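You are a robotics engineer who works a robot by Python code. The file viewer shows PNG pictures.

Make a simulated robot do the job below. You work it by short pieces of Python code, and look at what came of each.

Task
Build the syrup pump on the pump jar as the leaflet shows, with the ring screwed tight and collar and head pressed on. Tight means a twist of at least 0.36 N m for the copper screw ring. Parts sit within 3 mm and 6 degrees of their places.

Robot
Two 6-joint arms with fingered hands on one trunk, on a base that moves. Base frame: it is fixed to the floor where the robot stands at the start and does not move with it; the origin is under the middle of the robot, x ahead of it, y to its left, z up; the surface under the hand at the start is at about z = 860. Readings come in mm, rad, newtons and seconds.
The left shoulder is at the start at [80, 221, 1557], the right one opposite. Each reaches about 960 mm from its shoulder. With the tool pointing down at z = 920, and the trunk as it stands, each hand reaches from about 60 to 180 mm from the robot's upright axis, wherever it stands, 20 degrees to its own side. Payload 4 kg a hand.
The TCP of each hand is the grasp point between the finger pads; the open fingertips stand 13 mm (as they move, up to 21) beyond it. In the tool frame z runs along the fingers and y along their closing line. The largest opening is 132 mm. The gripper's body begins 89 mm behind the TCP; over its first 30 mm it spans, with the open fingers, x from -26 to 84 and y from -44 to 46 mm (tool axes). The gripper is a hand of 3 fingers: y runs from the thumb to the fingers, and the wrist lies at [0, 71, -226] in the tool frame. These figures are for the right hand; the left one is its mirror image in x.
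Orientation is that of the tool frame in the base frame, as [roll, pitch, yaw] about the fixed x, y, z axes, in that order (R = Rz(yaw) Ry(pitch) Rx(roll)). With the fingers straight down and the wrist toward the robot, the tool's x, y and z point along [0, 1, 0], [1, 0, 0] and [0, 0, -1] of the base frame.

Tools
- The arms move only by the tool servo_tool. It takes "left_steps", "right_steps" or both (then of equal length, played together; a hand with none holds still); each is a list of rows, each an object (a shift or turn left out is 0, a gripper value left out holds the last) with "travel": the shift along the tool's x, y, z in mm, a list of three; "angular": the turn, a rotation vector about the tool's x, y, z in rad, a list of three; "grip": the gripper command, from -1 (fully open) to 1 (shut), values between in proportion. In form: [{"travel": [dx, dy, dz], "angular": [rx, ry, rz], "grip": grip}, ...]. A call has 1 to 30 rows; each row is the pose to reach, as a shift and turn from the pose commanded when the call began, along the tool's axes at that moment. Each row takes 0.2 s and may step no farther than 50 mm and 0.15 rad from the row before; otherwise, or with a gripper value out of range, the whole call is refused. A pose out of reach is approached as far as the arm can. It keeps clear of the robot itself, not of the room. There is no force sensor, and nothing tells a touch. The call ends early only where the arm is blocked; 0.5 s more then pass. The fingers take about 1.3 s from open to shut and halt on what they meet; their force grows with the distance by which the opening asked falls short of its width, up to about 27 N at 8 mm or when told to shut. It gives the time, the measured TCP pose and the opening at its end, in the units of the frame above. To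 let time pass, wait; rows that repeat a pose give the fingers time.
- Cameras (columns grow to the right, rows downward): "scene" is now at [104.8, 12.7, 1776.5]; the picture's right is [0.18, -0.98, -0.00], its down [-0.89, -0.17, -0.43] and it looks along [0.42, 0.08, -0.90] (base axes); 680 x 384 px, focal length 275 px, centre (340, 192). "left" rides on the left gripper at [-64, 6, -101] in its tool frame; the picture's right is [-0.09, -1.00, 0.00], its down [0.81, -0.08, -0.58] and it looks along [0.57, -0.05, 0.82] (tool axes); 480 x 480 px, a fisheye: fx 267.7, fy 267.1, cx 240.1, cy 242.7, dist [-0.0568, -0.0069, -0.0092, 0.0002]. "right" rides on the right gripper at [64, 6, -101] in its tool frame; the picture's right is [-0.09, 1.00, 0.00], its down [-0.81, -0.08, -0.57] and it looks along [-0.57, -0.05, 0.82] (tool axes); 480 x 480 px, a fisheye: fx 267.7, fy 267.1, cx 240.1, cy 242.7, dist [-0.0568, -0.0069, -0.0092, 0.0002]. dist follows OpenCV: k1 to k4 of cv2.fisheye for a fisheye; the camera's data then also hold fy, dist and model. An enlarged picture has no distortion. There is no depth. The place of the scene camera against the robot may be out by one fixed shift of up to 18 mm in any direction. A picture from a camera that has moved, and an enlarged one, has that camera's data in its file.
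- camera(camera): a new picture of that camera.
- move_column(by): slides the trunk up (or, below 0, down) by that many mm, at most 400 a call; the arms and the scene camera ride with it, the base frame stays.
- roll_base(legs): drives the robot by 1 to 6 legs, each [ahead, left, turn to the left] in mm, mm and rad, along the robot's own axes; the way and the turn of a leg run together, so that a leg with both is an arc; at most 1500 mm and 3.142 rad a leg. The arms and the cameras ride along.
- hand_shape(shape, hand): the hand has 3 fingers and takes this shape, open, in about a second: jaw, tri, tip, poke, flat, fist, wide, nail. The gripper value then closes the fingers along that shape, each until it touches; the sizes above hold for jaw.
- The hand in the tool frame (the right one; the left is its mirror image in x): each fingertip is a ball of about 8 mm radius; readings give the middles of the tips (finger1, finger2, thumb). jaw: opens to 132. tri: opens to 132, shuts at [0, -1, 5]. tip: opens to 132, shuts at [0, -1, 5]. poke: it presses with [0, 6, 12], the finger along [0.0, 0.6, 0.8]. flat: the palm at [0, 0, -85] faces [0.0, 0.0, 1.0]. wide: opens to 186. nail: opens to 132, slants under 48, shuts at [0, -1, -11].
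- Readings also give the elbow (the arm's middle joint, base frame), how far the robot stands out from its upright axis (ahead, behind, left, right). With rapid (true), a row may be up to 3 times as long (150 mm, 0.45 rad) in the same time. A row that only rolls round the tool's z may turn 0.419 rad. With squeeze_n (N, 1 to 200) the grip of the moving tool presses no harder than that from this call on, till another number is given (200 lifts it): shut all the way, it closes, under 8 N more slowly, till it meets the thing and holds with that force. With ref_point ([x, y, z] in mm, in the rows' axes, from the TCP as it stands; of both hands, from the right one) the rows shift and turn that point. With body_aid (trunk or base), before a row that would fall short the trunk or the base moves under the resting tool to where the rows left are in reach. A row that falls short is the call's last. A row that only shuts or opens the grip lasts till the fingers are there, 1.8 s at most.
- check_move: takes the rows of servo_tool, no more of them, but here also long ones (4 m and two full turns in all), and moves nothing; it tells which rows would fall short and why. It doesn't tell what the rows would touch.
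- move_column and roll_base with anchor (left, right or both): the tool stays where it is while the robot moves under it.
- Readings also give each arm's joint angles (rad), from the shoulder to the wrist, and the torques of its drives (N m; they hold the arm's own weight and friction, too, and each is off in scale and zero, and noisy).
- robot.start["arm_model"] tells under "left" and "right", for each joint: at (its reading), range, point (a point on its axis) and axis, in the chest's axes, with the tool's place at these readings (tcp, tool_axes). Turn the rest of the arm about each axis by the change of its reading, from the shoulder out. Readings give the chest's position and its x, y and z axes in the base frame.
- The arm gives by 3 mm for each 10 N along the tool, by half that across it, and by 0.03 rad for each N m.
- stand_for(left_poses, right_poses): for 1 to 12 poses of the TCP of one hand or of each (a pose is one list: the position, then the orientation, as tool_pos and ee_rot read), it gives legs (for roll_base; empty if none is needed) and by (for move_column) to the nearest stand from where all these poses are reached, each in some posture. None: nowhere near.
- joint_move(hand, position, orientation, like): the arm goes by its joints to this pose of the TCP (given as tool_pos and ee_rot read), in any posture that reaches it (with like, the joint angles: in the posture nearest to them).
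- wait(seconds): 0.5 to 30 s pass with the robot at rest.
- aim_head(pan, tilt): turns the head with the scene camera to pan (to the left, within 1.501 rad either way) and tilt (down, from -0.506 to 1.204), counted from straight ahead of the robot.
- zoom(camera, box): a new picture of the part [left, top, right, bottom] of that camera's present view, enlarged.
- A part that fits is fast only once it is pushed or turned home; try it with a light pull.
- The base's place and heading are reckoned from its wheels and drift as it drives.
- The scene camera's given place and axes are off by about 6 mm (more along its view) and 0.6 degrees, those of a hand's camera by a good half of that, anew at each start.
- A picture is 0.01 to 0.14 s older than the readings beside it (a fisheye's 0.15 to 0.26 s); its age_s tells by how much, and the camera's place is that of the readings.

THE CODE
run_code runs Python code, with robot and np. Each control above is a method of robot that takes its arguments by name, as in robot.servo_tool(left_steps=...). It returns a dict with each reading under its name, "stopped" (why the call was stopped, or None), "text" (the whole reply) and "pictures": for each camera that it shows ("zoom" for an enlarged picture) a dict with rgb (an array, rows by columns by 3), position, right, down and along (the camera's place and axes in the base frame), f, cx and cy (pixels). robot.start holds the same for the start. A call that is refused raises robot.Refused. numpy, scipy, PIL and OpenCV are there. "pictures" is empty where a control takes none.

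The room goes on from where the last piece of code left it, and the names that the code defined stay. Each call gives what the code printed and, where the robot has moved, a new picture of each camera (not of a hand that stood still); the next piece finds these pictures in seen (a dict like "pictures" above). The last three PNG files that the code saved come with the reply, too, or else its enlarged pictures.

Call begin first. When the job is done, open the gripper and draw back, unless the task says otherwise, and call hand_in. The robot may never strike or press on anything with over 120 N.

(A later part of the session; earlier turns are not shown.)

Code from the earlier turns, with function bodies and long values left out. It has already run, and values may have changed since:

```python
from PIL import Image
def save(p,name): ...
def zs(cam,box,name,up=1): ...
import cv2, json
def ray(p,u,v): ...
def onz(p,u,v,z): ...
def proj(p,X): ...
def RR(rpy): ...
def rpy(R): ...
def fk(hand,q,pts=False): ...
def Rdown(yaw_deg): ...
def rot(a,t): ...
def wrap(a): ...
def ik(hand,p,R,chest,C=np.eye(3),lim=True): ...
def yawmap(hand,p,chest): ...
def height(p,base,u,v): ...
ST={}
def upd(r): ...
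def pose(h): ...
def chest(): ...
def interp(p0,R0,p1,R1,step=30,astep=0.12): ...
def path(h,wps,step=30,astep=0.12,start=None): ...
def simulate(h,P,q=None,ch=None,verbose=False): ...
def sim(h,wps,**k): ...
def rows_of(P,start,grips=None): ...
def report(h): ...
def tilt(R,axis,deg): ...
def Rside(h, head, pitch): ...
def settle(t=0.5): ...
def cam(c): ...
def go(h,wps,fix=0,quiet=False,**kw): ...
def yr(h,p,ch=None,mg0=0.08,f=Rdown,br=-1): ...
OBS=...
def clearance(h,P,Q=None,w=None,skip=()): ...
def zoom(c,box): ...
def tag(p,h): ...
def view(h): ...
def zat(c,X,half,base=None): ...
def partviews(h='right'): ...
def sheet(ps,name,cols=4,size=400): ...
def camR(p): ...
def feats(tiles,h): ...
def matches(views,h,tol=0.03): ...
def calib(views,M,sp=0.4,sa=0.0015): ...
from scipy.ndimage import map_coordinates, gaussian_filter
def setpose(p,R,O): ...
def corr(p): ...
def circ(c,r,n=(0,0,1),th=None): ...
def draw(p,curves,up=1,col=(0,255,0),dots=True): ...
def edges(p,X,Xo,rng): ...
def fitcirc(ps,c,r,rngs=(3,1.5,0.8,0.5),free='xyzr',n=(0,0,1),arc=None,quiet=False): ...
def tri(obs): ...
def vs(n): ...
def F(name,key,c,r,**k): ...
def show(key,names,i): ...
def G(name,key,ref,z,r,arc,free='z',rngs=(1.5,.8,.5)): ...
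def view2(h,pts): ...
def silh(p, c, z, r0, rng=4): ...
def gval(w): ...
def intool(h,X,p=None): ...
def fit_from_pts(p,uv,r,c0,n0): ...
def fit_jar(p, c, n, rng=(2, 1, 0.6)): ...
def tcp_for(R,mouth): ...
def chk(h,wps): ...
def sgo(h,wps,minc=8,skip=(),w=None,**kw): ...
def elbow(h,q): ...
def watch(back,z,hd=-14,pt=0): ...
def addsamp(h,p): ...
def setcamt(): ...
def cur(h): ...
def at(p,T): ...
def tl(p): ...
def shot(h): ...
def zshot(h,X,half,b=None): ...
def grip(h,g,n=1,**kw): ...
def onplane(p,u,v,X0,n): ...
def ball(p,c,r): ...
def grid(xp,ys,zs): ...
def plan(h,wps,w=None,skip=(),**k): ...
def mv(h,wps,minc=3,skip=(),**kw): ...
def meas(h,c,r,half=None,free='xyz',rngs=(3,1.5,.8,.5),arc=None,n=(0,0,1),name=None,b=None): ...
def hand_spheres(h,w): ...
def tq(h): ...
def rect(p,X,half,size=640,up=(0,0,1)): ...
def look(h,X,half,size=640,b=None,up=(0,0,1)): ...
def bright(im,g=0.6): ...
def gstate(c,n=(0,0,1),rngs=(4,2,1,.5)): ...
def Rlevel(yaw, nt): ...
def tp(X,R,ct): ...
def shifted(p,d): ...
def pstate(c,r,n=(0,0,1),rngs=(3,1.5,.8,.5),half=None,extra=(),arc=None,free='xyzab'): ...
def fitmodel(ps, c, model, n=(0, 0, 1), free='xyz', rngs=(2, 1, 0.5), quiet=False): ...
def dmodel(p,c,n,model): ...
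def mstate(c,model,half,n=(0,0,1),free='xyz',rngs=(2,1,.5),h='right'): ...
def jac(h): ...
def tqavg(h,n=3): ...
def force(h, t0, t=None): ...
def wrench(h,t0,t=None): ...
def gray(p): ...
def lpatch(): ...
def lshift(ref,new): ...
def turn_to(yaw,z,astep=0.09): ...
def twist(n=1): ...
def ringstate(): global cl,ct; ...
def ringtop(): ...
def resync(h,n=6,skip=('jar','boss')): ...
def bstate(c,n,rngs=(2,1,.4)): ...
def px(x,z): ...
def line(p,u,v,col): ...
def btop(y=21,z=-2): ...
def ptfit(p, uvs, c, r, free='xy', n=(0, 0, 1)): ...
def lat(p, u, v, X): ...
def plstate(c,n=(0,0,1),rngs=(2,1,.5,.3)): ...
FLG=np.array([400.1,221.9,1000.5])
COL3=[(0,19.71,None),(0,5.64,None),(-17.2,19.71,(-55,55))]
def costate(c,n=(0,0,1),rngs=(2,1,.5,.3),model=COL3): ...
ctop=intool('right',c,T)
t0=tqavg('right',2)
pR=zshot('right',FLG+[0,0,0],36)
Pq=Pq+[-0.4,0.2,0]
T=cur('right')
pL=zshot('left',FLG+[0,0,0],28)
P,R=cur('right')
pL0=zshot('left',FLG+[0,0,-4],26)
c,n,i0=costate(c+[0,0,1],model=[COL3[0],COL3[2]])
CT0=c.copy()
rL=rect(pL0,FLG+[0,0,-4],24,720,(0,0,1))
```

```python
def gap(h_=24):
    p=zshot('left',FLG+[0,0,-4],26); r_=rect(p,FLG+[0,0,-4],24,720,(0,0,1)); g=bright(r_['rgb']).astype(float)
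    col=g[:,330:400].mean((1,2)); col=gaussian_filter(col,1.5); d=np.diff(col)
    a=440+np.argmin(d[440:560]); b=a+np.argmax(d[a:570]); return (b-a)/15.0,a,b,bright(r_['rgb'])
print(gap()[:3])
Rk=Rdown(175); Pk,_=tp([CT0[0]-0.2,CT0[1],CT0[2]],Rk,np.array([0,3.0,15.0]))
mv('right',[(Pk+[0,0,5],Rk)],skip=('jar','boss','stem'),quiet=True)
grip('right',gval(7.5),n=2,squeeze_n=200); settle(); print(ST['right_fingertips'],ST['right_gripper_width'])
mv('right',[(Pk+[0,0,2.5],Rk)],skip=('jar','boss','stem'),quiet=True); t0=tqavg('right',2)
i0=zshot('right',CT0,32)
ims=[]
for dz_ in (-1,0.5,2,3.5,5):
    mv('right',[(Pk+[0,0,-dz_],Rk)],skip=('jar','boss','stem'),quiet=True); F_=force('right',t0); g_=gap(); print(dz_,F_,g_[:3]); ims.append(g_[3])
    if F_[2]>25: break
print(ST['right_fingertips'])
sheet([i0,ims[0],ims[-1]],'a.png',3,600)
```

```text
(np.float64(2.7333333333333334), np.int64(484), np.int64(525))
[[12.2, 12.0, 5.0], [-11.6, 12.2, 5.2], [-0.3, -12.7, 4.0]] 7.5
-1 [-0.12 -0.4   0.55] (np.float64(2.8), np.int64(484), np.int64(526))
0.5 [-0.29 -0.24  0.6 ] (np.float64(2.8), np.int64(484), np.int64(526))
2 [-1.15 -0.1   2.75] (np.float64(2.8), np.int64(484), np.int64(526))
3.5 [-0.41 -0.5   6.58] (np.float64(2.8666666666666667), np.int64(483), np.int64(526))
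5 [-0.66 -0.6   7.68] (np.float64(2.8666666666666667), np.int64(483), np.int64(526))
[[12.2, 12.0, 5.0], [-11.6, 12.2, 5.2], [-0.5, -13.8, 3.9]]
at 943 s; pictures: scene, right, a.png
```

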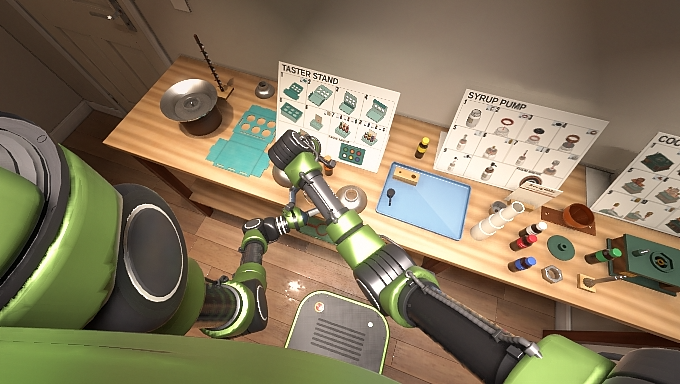

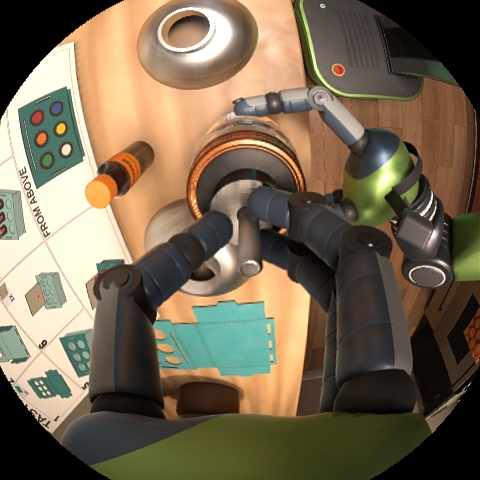

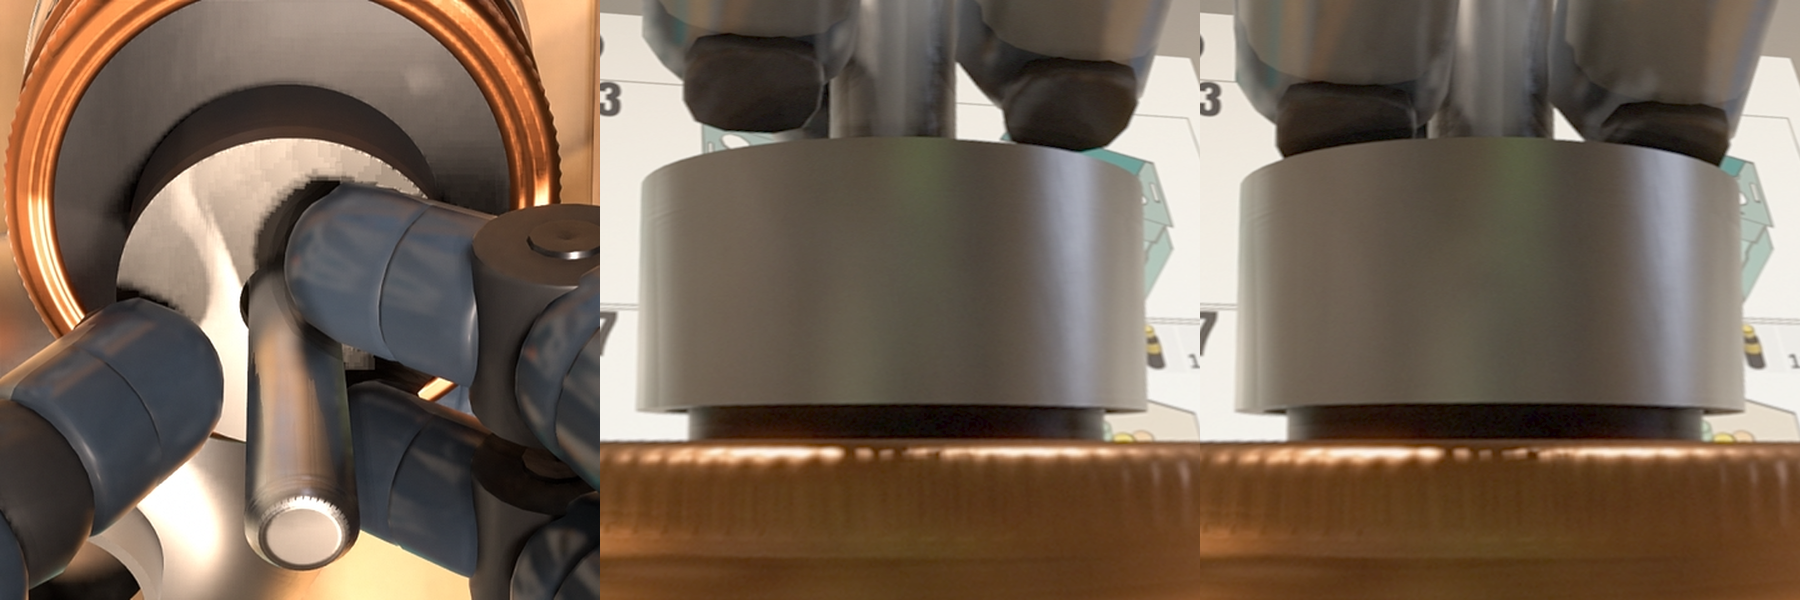

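```python
ims=[]
for dz_ in (6.5,8,9.5,11,12.5,14,15.5,17):
    mv('right',[(Pk+[0,0,-dz_],Rk)],skip=('jar','boss','stem'),quiet=True); F_=force('right',t0); g_=gap(); print(dz_,F_,g_[0].round(2),ST['right_fingertips'],(pose('right')[0]-cur('right')[0]).round(1)); ims.append(g_[3])
    if F_[2]>36 or g_[0]<1.5: break
sheet([zshot('right',CT0,32),ims[0],ims[-1]],'a.png',3,600)
```

```text
6.5 [-2.19 -2.15 12.2 ] 2.73 [[11.5, 10.8, 4.1], [-11.6, 12.2, 5.2], [-0.5, -13.8, 3.9]] [-2.1  2.8  5.7]
8 [-3.52 -2.54 16.11] 2.67 [[11.5, 10.8, 4.1], [-11.6, 12.2, 5.2], [-0.5, -13.8, 3.9]] [-1.9  2.7  7.2]
9.5 [-4.56 -3.35 19.16] 2.73 [[12.6, 11.6, 5.7], [-11.5, 9.8, 5.5], [0.1, -13.4, 3.8]] [-1.6  2.6  7.3]
Traceback (most recent call last):
  File "code148", line 3, in <module>
    mv('right',[(Pk+[0,0,-dz_],Rk)],skip=('jar','boss','stem'),quiet=True); F_=force('right',t0); g_=gap(); print(dz_,F_,g_[0].round(2),ST['right_fingertips'],(pose('right')[0]-cur('right')[0]).round(1)); ims.append(g_[3])
    ~~^^^^^^^^^^^^^^^^^^^^^^^^^^^^^^^^^^^^^^^^^^^^^^^^^^^^^^^^^^^^^^^^^^^^
  File "code41", line 21, in mv
    kw.setdefault('sync',False); return sgo(h,wps,minc=minc,skip=skip,**kw)
                                        ~~~^^^^^^^^^^^^^^^^^^^^^^^^^^^^^^^^
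  File "code34", line 7, in sgo
    if np.linalg.norm(pose(h)[0]-np.array(wps[-1][0]))>8: raise RuntimeError('fell short '+r['text'])
                                                          ^^^^^^^^^^^^^^^^^^^^^^^^^^^^^^^^^^^^^^^^^^^
RuntimeError: fell short t: 946.9
left_tool_pos: [397.9, 222.7, 921.5]
left_ee_rot: [-2.862, 1.569, -3.104]
left_gripper_width: 70.2
left_shape: jaw
left_fingertips: [[-12.5, 45.1, 5.3], [12.0, 44.7, 4.8], [-0.3, -43.7, 3.8]]
left_joint angles: [0.56, -0.127, 0.0, 1.016, 1.613, -1.517, -0.682]
left_joint torques: [-0.84, 2.48, -0.27, 6.12, 1.05, -1.47, -0.53]
left_elbow: [-8.0, 216.9, 1167.0]
right_tool_pos: [401.7, 224.7, 1018.1]
right_ee_rot: [-3.134, 0.005, -1.659]
right_gripper_width: 8.5
right_shape: jaw
right_fingertips: [[12.6, 11.6, 5.7], [-11.5, 9.8, 5.5], [0.1, -13.4, 3.8]]
right_joint angles: [-0.937, 0.503, 0.0, 1.21, -0.602, -1.339, -2.086]
right_joint torques: [1.67, 6.73, 0.61, -0.15, 0.76, 0.33, 0.51]
right_elbow: [126.8, -48.0, 1234.1]
right joints allow a turn about the tool's z of: [1.396, -0.698]
trunk travel left (down, up): [-794.0, 46.0]
robot x, y, heading: [-81.4, 2.4, 0.004]
stands out: [541.0, 290.0, 408.0, 320.0]
chest position: [-79.1, 1.2, 1543.3]
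chest axes: [[1.0, 0.0002, -0.0001], [-0.0002, 1.0, -0.0005], [0.0001, 0.0005, 1.0]]
head pan, tilt: [0.3, 1.126]
at 947 s; pictures: scene, 2494_zoom.png, 2499_zoom.png, 2504_zoom.png
```

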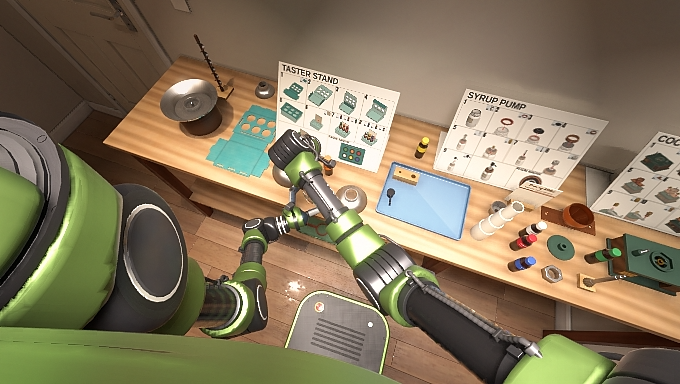

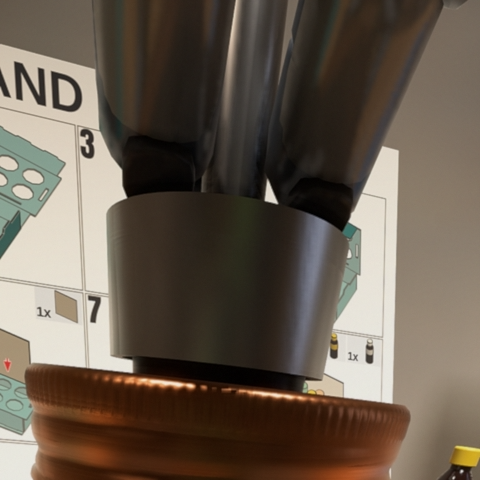

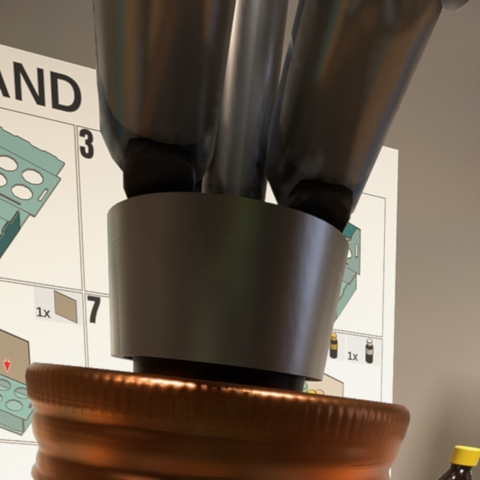

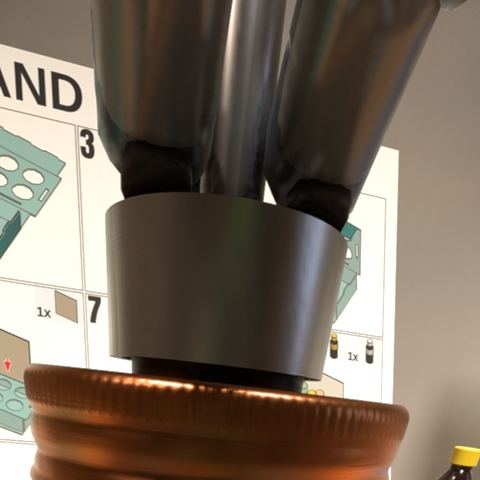

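```python
F_=force('right',t0); g_=gap(); print(F_,g_[:3],cur('right')[0],Pk)
sheet([zshot('right',CT0,32),g_[3]],'a.png',2,600)
```

```text
[-3.95 -2.81 19.44] (np.float64(2.7333333333333334), np.int64(487), np.int64(528)) [ 403.25  222.35 1009.18] [ 403.25  222.35 1020.18]
at 947 s; pictures: a.png
```

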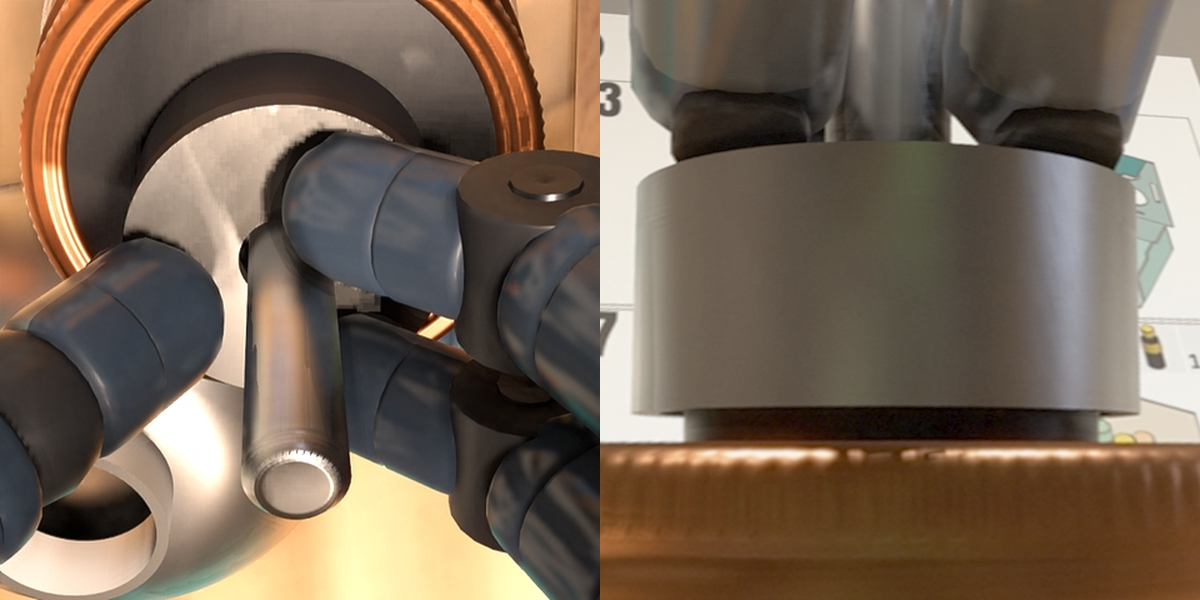

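```python
def press(P0,R0,t0,dzs,fmax,stopf=None,gain=0.3,sh=None):
    sh=np.zeros(2) if sh is None else sh; F_=force('right',t0); out=[]
    for dz_ in dzs:
        sh=np.clip(sh+gain*F_[:2],-8,8)
        r=go('right',[(P0+[sh[0],sh[1],-dz_],R0)],sync=False,quiet=True); F_=force('right',t0)
        s_=stopf() if stopf else (False,'')
        print(dz_,'shift',sh.round(1),'F',F_.round(1),'dev',(pose('right')[0]-cur('right')[0]).round(1),s_[1],'w',ST['right_gripper_width'],r['stopped'])
        if F_[2]>fmax or s_[0] or r['stopped']: break
    return sh,dz_
def sf():
    g_=gap(); return g_[0]<1.5,(g_[0].round(2),int(g_[2]))
sh_,dzl=press(Pk,Rk,t0,(11,12.5,14,15.5,17,18.5,20),36,sf)
print(ST['right_fingertips'])
sheet([zshot('right',CT0,32),gap()[3]],'a.png',2,600)
```

```text
11 shift [-1.2 -0.8] F [-3.  -1.2 19.6] dev [ 1.6  3.4 10.6] (np.float64(2.73), 528) w 7.5 None
12.5 shift [-2.1 -1.2] F [-3.9 -1.9 23.7] dev [ 0.4  2.8 11.2] (np.float64(2.8), 529) w 8.3 None
14 shift [-3.2 -1.8] F [ 0.2 -1.3 28.7] dev [ 2.   3.2 12.9] (np.float64(2.73), 529) w 7.1 None
15.5 shift [-3.2 -2.2] F [ 5.3  0.7 20.9] dev [ 2.1  3.6 10.2] (np.float64(3.73), 542) w 8.4 None
17 shift [-1.6 -2. ] F [ 1.8 -0.9 25.5] dev [ 3.5  3.1 11.1] (np.float64(2.87), 530) w 8.0 None
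18.5 shift [-1.1 -2.2] F [-1.2 -2.3 28.4] dev [ 3.3  3.5 12.5] (np.float64(2.8), 530) w 8.1 None
20 shift [-1.4 -2.9] F [-1.  -3.1 32.3] dev [ 3.6  4.1 14. ] (np.float64(3.67), 544) w 8.1 None
[[12.4, 5.7, 0.7], [-12.3, 4.6, 1.8], [-0.4, -4.6, -0.1]]
at 956 s; pictures: scene, right, a.png
```

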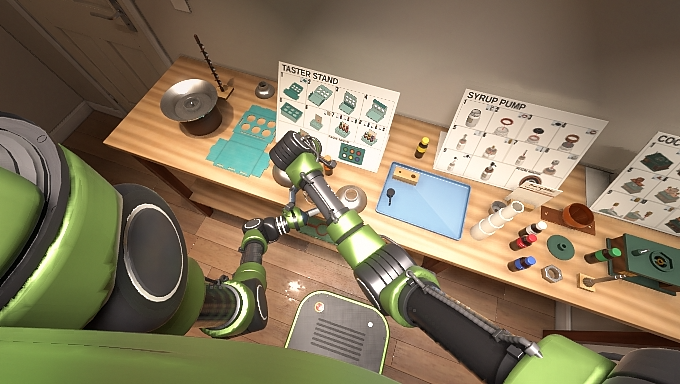

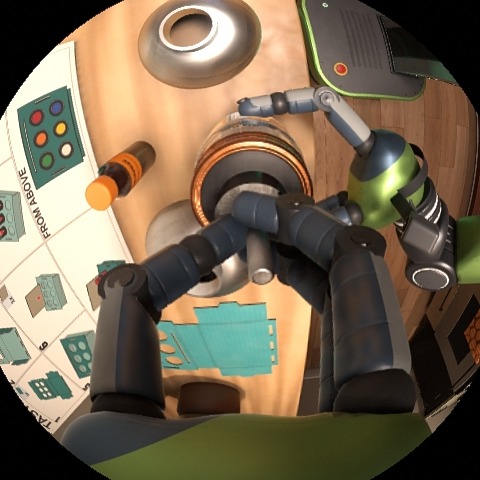

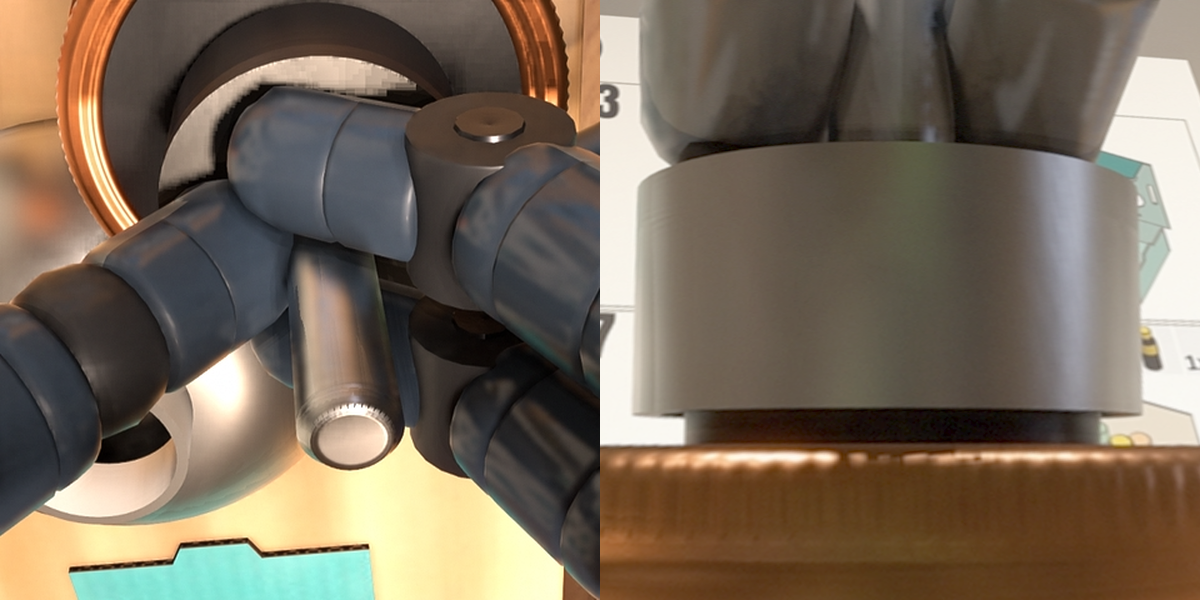

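```python
go('right',[(Pk+[-1,-1.5,-10],Rk),(Pk+[0,0,0],Rk),(Pk+[0,0,6],Rk)],sync=False,quiet=True,step=4)
print(ST['right_fingertips'],gap()[:3])
grip('right',gval(44),n=2); settle()
c,n,i0=costate(CT0,model=[COL3[0],COL3[2]])
Pg,_=tp(c,Rk,np.array([0.4,-0.1,-0.2]))
mv('right',[(Pg+[0,0,8],Rk),(Pg,Rk)],skip=('jar','boss','stem'),quiet=True); settle()
c1,n1,i1=costate(c,model=[COL3[0],COL3[2]])
sheet([i0,i1,gap()[3]],'a.png',3,600)
```

```text
[[12.0, 12.0, 5.5], [-11.5, 11.3, 6.2], [-0.5, -12.7, 4.1]] (np.float64(3.2), np.int64(480), np.int64(528))
fit [ 401.84  222.77 1005.04] tilt [ 0.03 -0.12] med 0.02 124
  top in tool [-0.3   1.44 21.14] [0.002, -0.001, -1.0] w 44.0
fit [ 401.63  223.59 1005.81] tilt [0.1 0. ] med 0.02 125
  top in tool [-0.4   0.18 -0.97] [-0.0, -0.002, -1.0] w 44.0
at 962 s; pictures: scene, right, a.png
```

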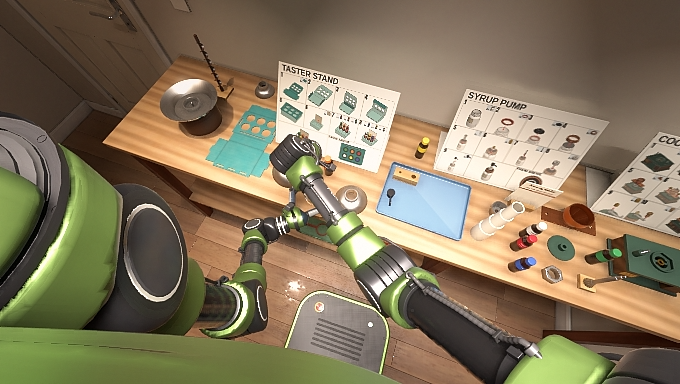

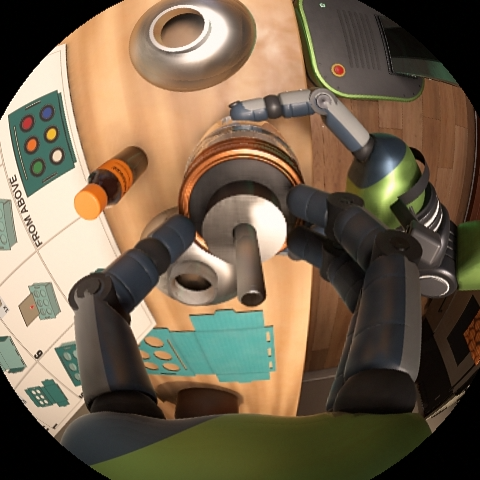

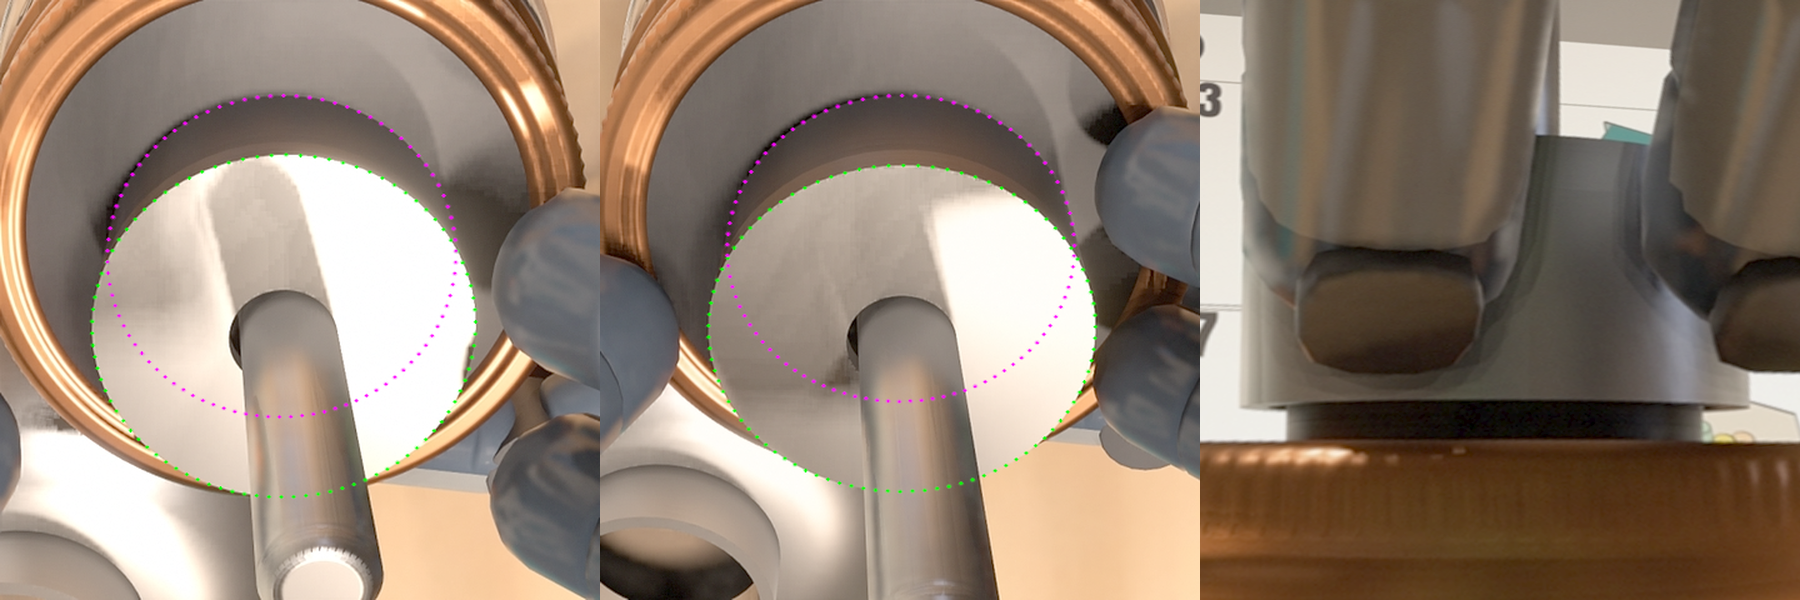

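```python
P,R=cur('right')
mv('right',[(P+R@[-0.7,0.2,0],R)],skip=('jar','boss','stem'),quiet=True)
grip('right',1,n=1,squeeze_n=4); grip('right',1,n=1,squeeze_n=10); settle()
P,R=cur('right'); t0=tqavg('right',2); print(gap()[:3]); ims=[gap()[3]]
for dz_ in (1,2,3,4):
    mv('right',[(P+[0,0,dz_],R)],skip=('jar','boss','stem'),quiet=True); F_=force('right',t0); g_=gap(); print(dz_,F_,g_[:3],(pose('right')[0]-cur('right')[0]).round(1))
    if F_[2]<-5.5: break
ims.append(g_[3])
mv('right',[(P,R)],skip=('jar','boss','stem'),quiet=True); print(gap()[:3])
sheet(ims,'a.png',2,600)
```

```text
(np.float64(3.066666666666667), np.int64(479), np.int64(525))
1 [-0.19 -0.78 -2.1 ] (np.float64(3.2), np.int64(479), np.int64(527)) [-0.4  1.2 -0.9]
2 [ 0.22 -0.44 -3.19] (np.float64(3.0), np.int64(475), np.int64(520)) [ 0.4 -0.2 -1.7]
3 [ 0.78 -0.06 -3.4 ] (np.float64(3.2), np.int64(478), np.int64(526)) [-1.6  0.6 -2.8]
4 [ 0.18 -1.23 -3.55] (np.float64(2.933333333333333), np.int64(474), np.int64(518)) [-0.3  1.2 -2.6]
(np.float64(2.8666666666666667), np.int64(473), np.int64(516))
at 972 s; pictures: scene, right, a.png
```

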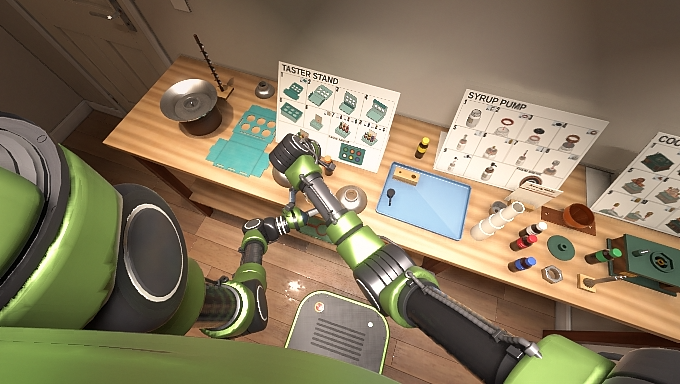

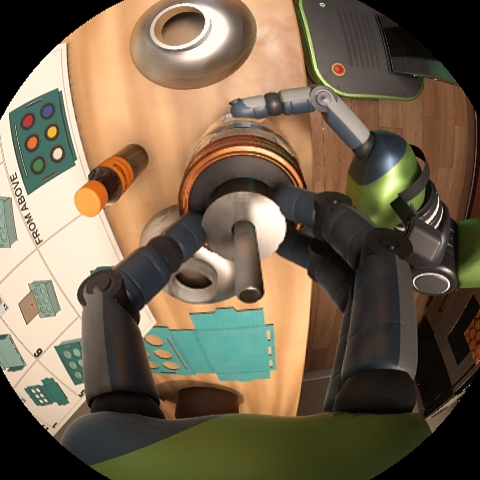

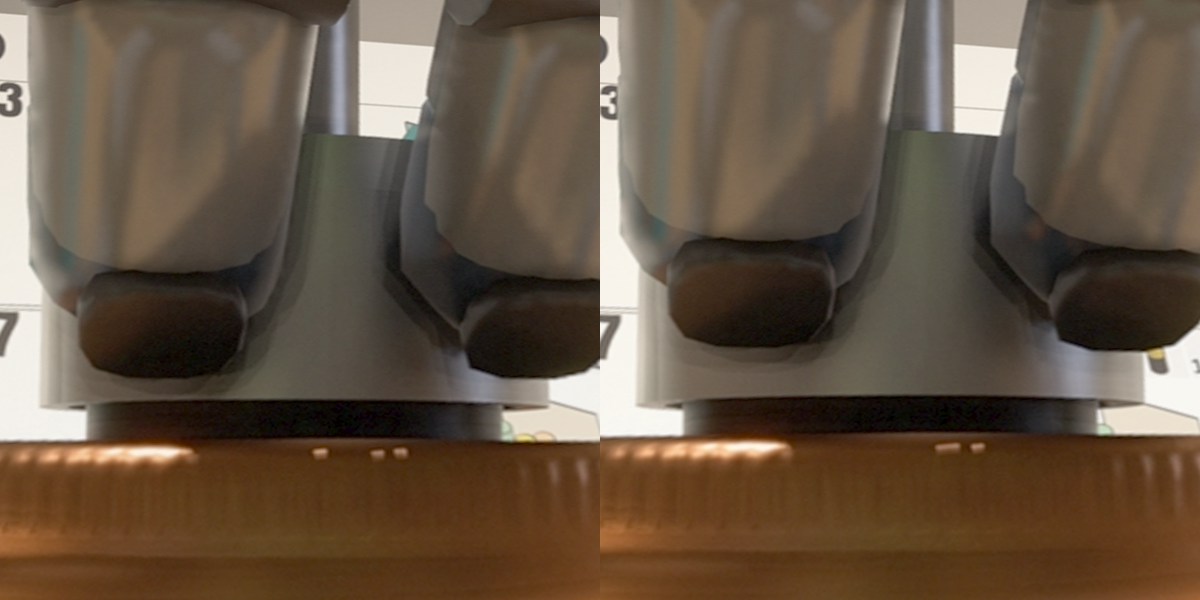

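```python
P,R=cur('right')
mv('right',[(P+[0,0,-1.5],R)],skip=('jar','boss','stem'),quiet=True)
grip('right',gval(46),n=2); settle()
mv('right',[(P+[0,0,70],R)],skip=('jar','boss','stem'),step=20,quiet=True)
OBS['boss']=(401,223,20,1006); OBS['stem']=(400.5,223,7,1047)
print(gap()[:3])
mv('right',[(np.array([430.,40,1070]),Rdown(150)),(np.array([520.,-240,1000]),Rdown(95))],quiet=True); settle()
p=shot('right'); Image.fromarray(p['rgb']).resize((960,960),Image.LANCZOS).save('a.png')
```

```text
(np.float64(3.1333333333333333), np.int64(478), np.int64(525))
at 982 s; pictures: scene, right, a.png
```

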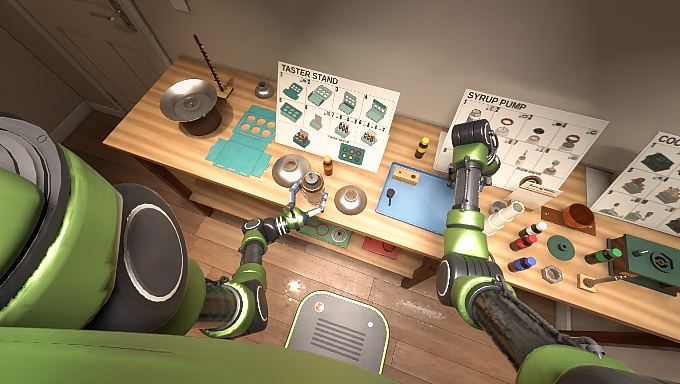

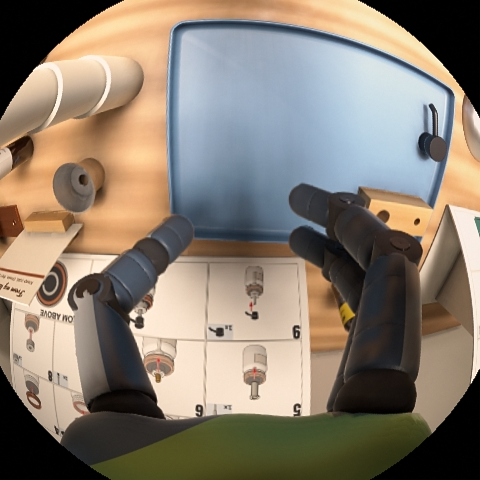

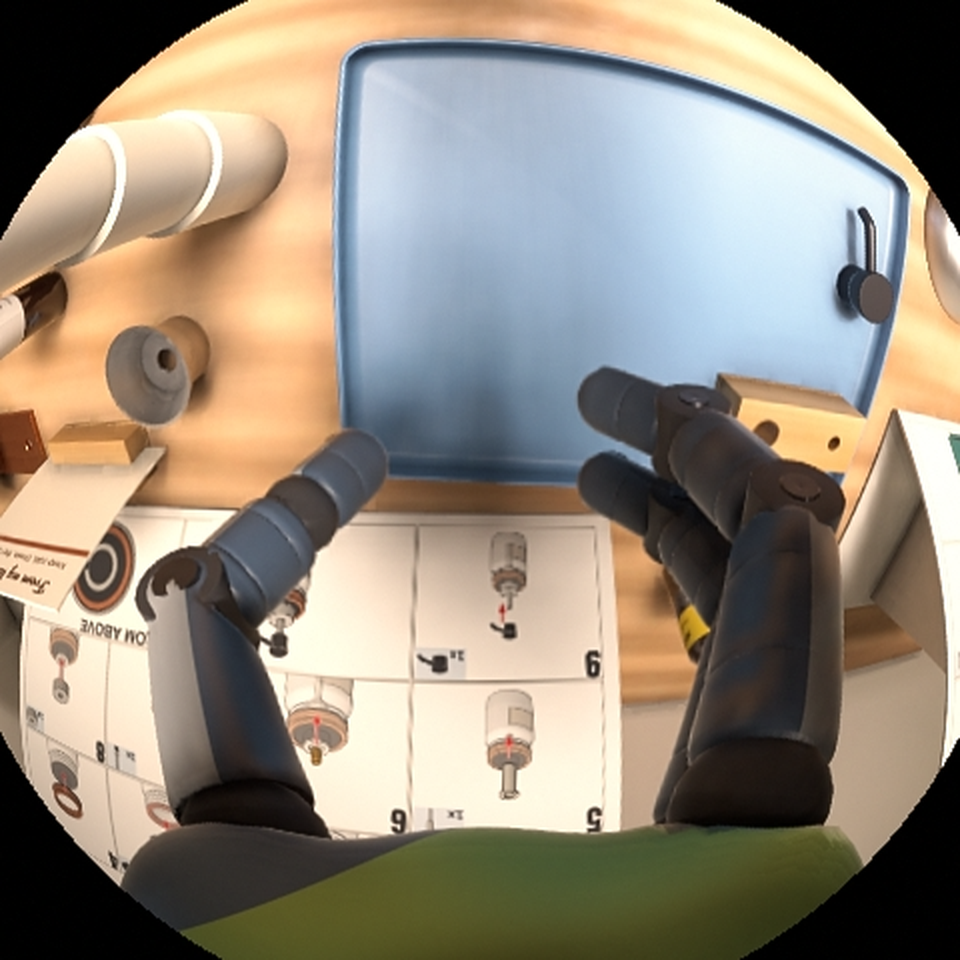

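```python
mv('right',[(np.array([560.,-285,985]),Rdown(95))],quiet=True); grip('right',gval(70),n=2); settle()
b=shot('right'); Image.fromarray(b['rgb']).resize((960,960),Image.LANCZOS).save('a.png')
```

```text
at 986 s; pictures: scene, right, a.png
```

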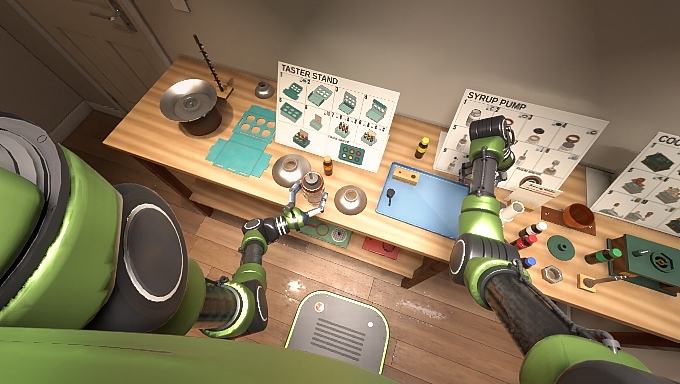

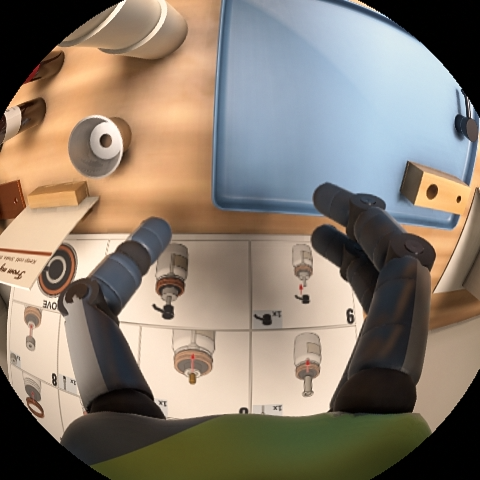

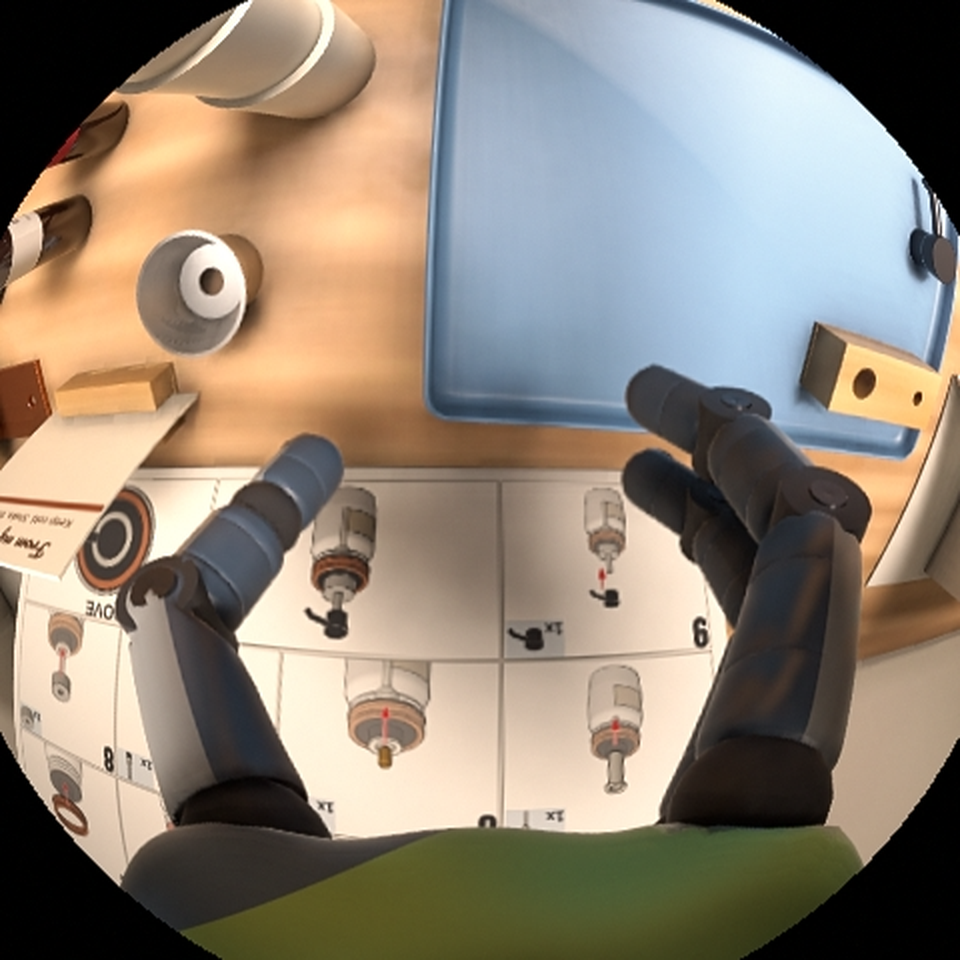

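```python
Q=[tri([(p,u1/2,v1/2),(b,u2/2,v2/2)]) for (u1,v1,u2,v2) in ((415,681,503,661),(417,527,501,483),(607,680,715,652),(316,752,386,755),(509,795,617,789),(280,643,337,625))]
print(np.round(Q,1)); Q=np.array(Q); m_=Q.mean(0); U,S_,Vt=np.linalg.svd(Q-m_); nl_=Vt[2]; print(nl_,S_)
def onleaf(p_,u,v):
    d=ray(p_,u,v); o=p_['position']; return o+d*((m_-o)@nl_)/(d@nl_)
up_=onleaf(b,503/2,661/2)-onleaf(b,501/2,483/2); up_/=np.linalg.norm(up_); rt_=np.cross(up_,nl_); rt_*= -np.sign(rt_[1])
def flat(X,half,size=800):
    z=zshot('right',X,half*1.1,b); s=np.linspace(-half,half,size); A,B=np.meshgrid(s,s)
    W=X+A[...,None]*rt_-B[...,None]*up_; uv=proj(z,W.reshape(-1,3)).reshape(size,size,2)
    return cv2.remap(z['rgb'],uv[...,0].astype('f4'),uv[...,1].astype('f4'),cv2.INTER_CUBIC)
f1=flat(onleaf(b,338/2,565/2),50); f2=flat(onleaf(b,337/2,595/2),25); f3=flat(onleaf(b,112/2,540/2),55); f4=flat(onleaf(b,603/2,560/2),40)
sheet([bright(f1),bright(f2),f3,f4],'a.png',2,800)
```

```text
[[ 690.5 -277.   945.8]
 [ 639.4 -277.6  878.1]
 [ 686.7 -175.6  950.1]
 [ 703.6 -327.5  989.6]
 [ 712.2 -227.8 1005.2]
 [ 683.  -355.1  932.2]]
[-0.87 -0.02  0.49] [147.91 112.28  11.34]
at 986 s; pictures: a.png
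```

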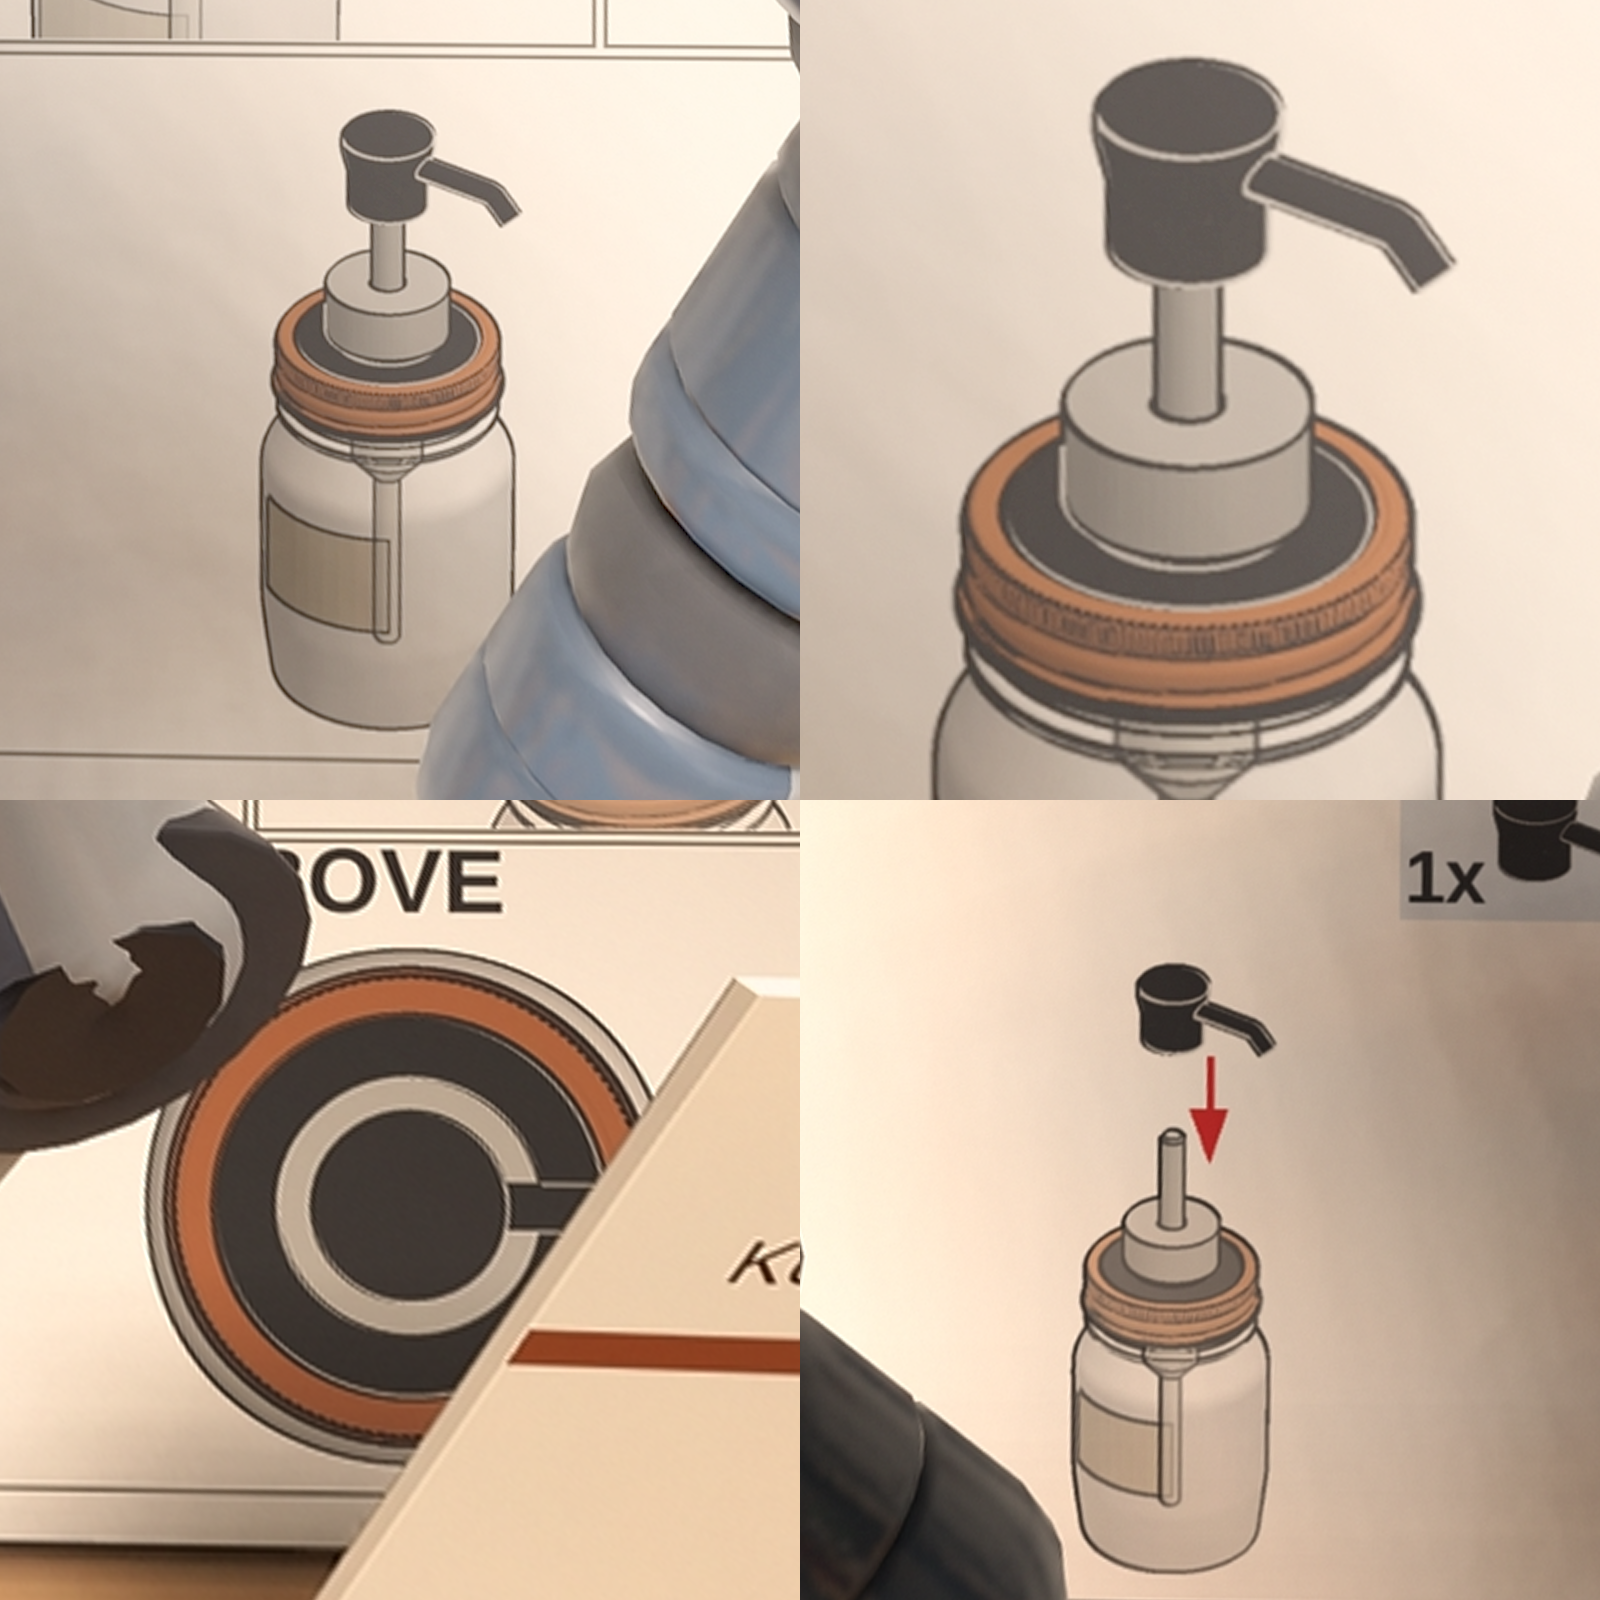

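```python
HD=np.array([485.9,-33.4,888.4])
grip('right',gval(40),n=1)
mv('right',[(np.array([500.,-200,990]),Rdown(100)),(np.array([486.,-33,935]),Rdown(105))],quiet=True); settle()
pa=zshot('right',HD+[-12,0,-8],50)
mv('right',[(np.array([480.,-120,915]),Rdown(150))],quiet=True); settle()
pb=zshot('right',HD+[-12,0,-8],50)
sheet([bright(pa['rgb']),bright(pb['rgb'])],'a.png',2,800)
```

```text
at 994 s; pictures: scene, right, a.png
```

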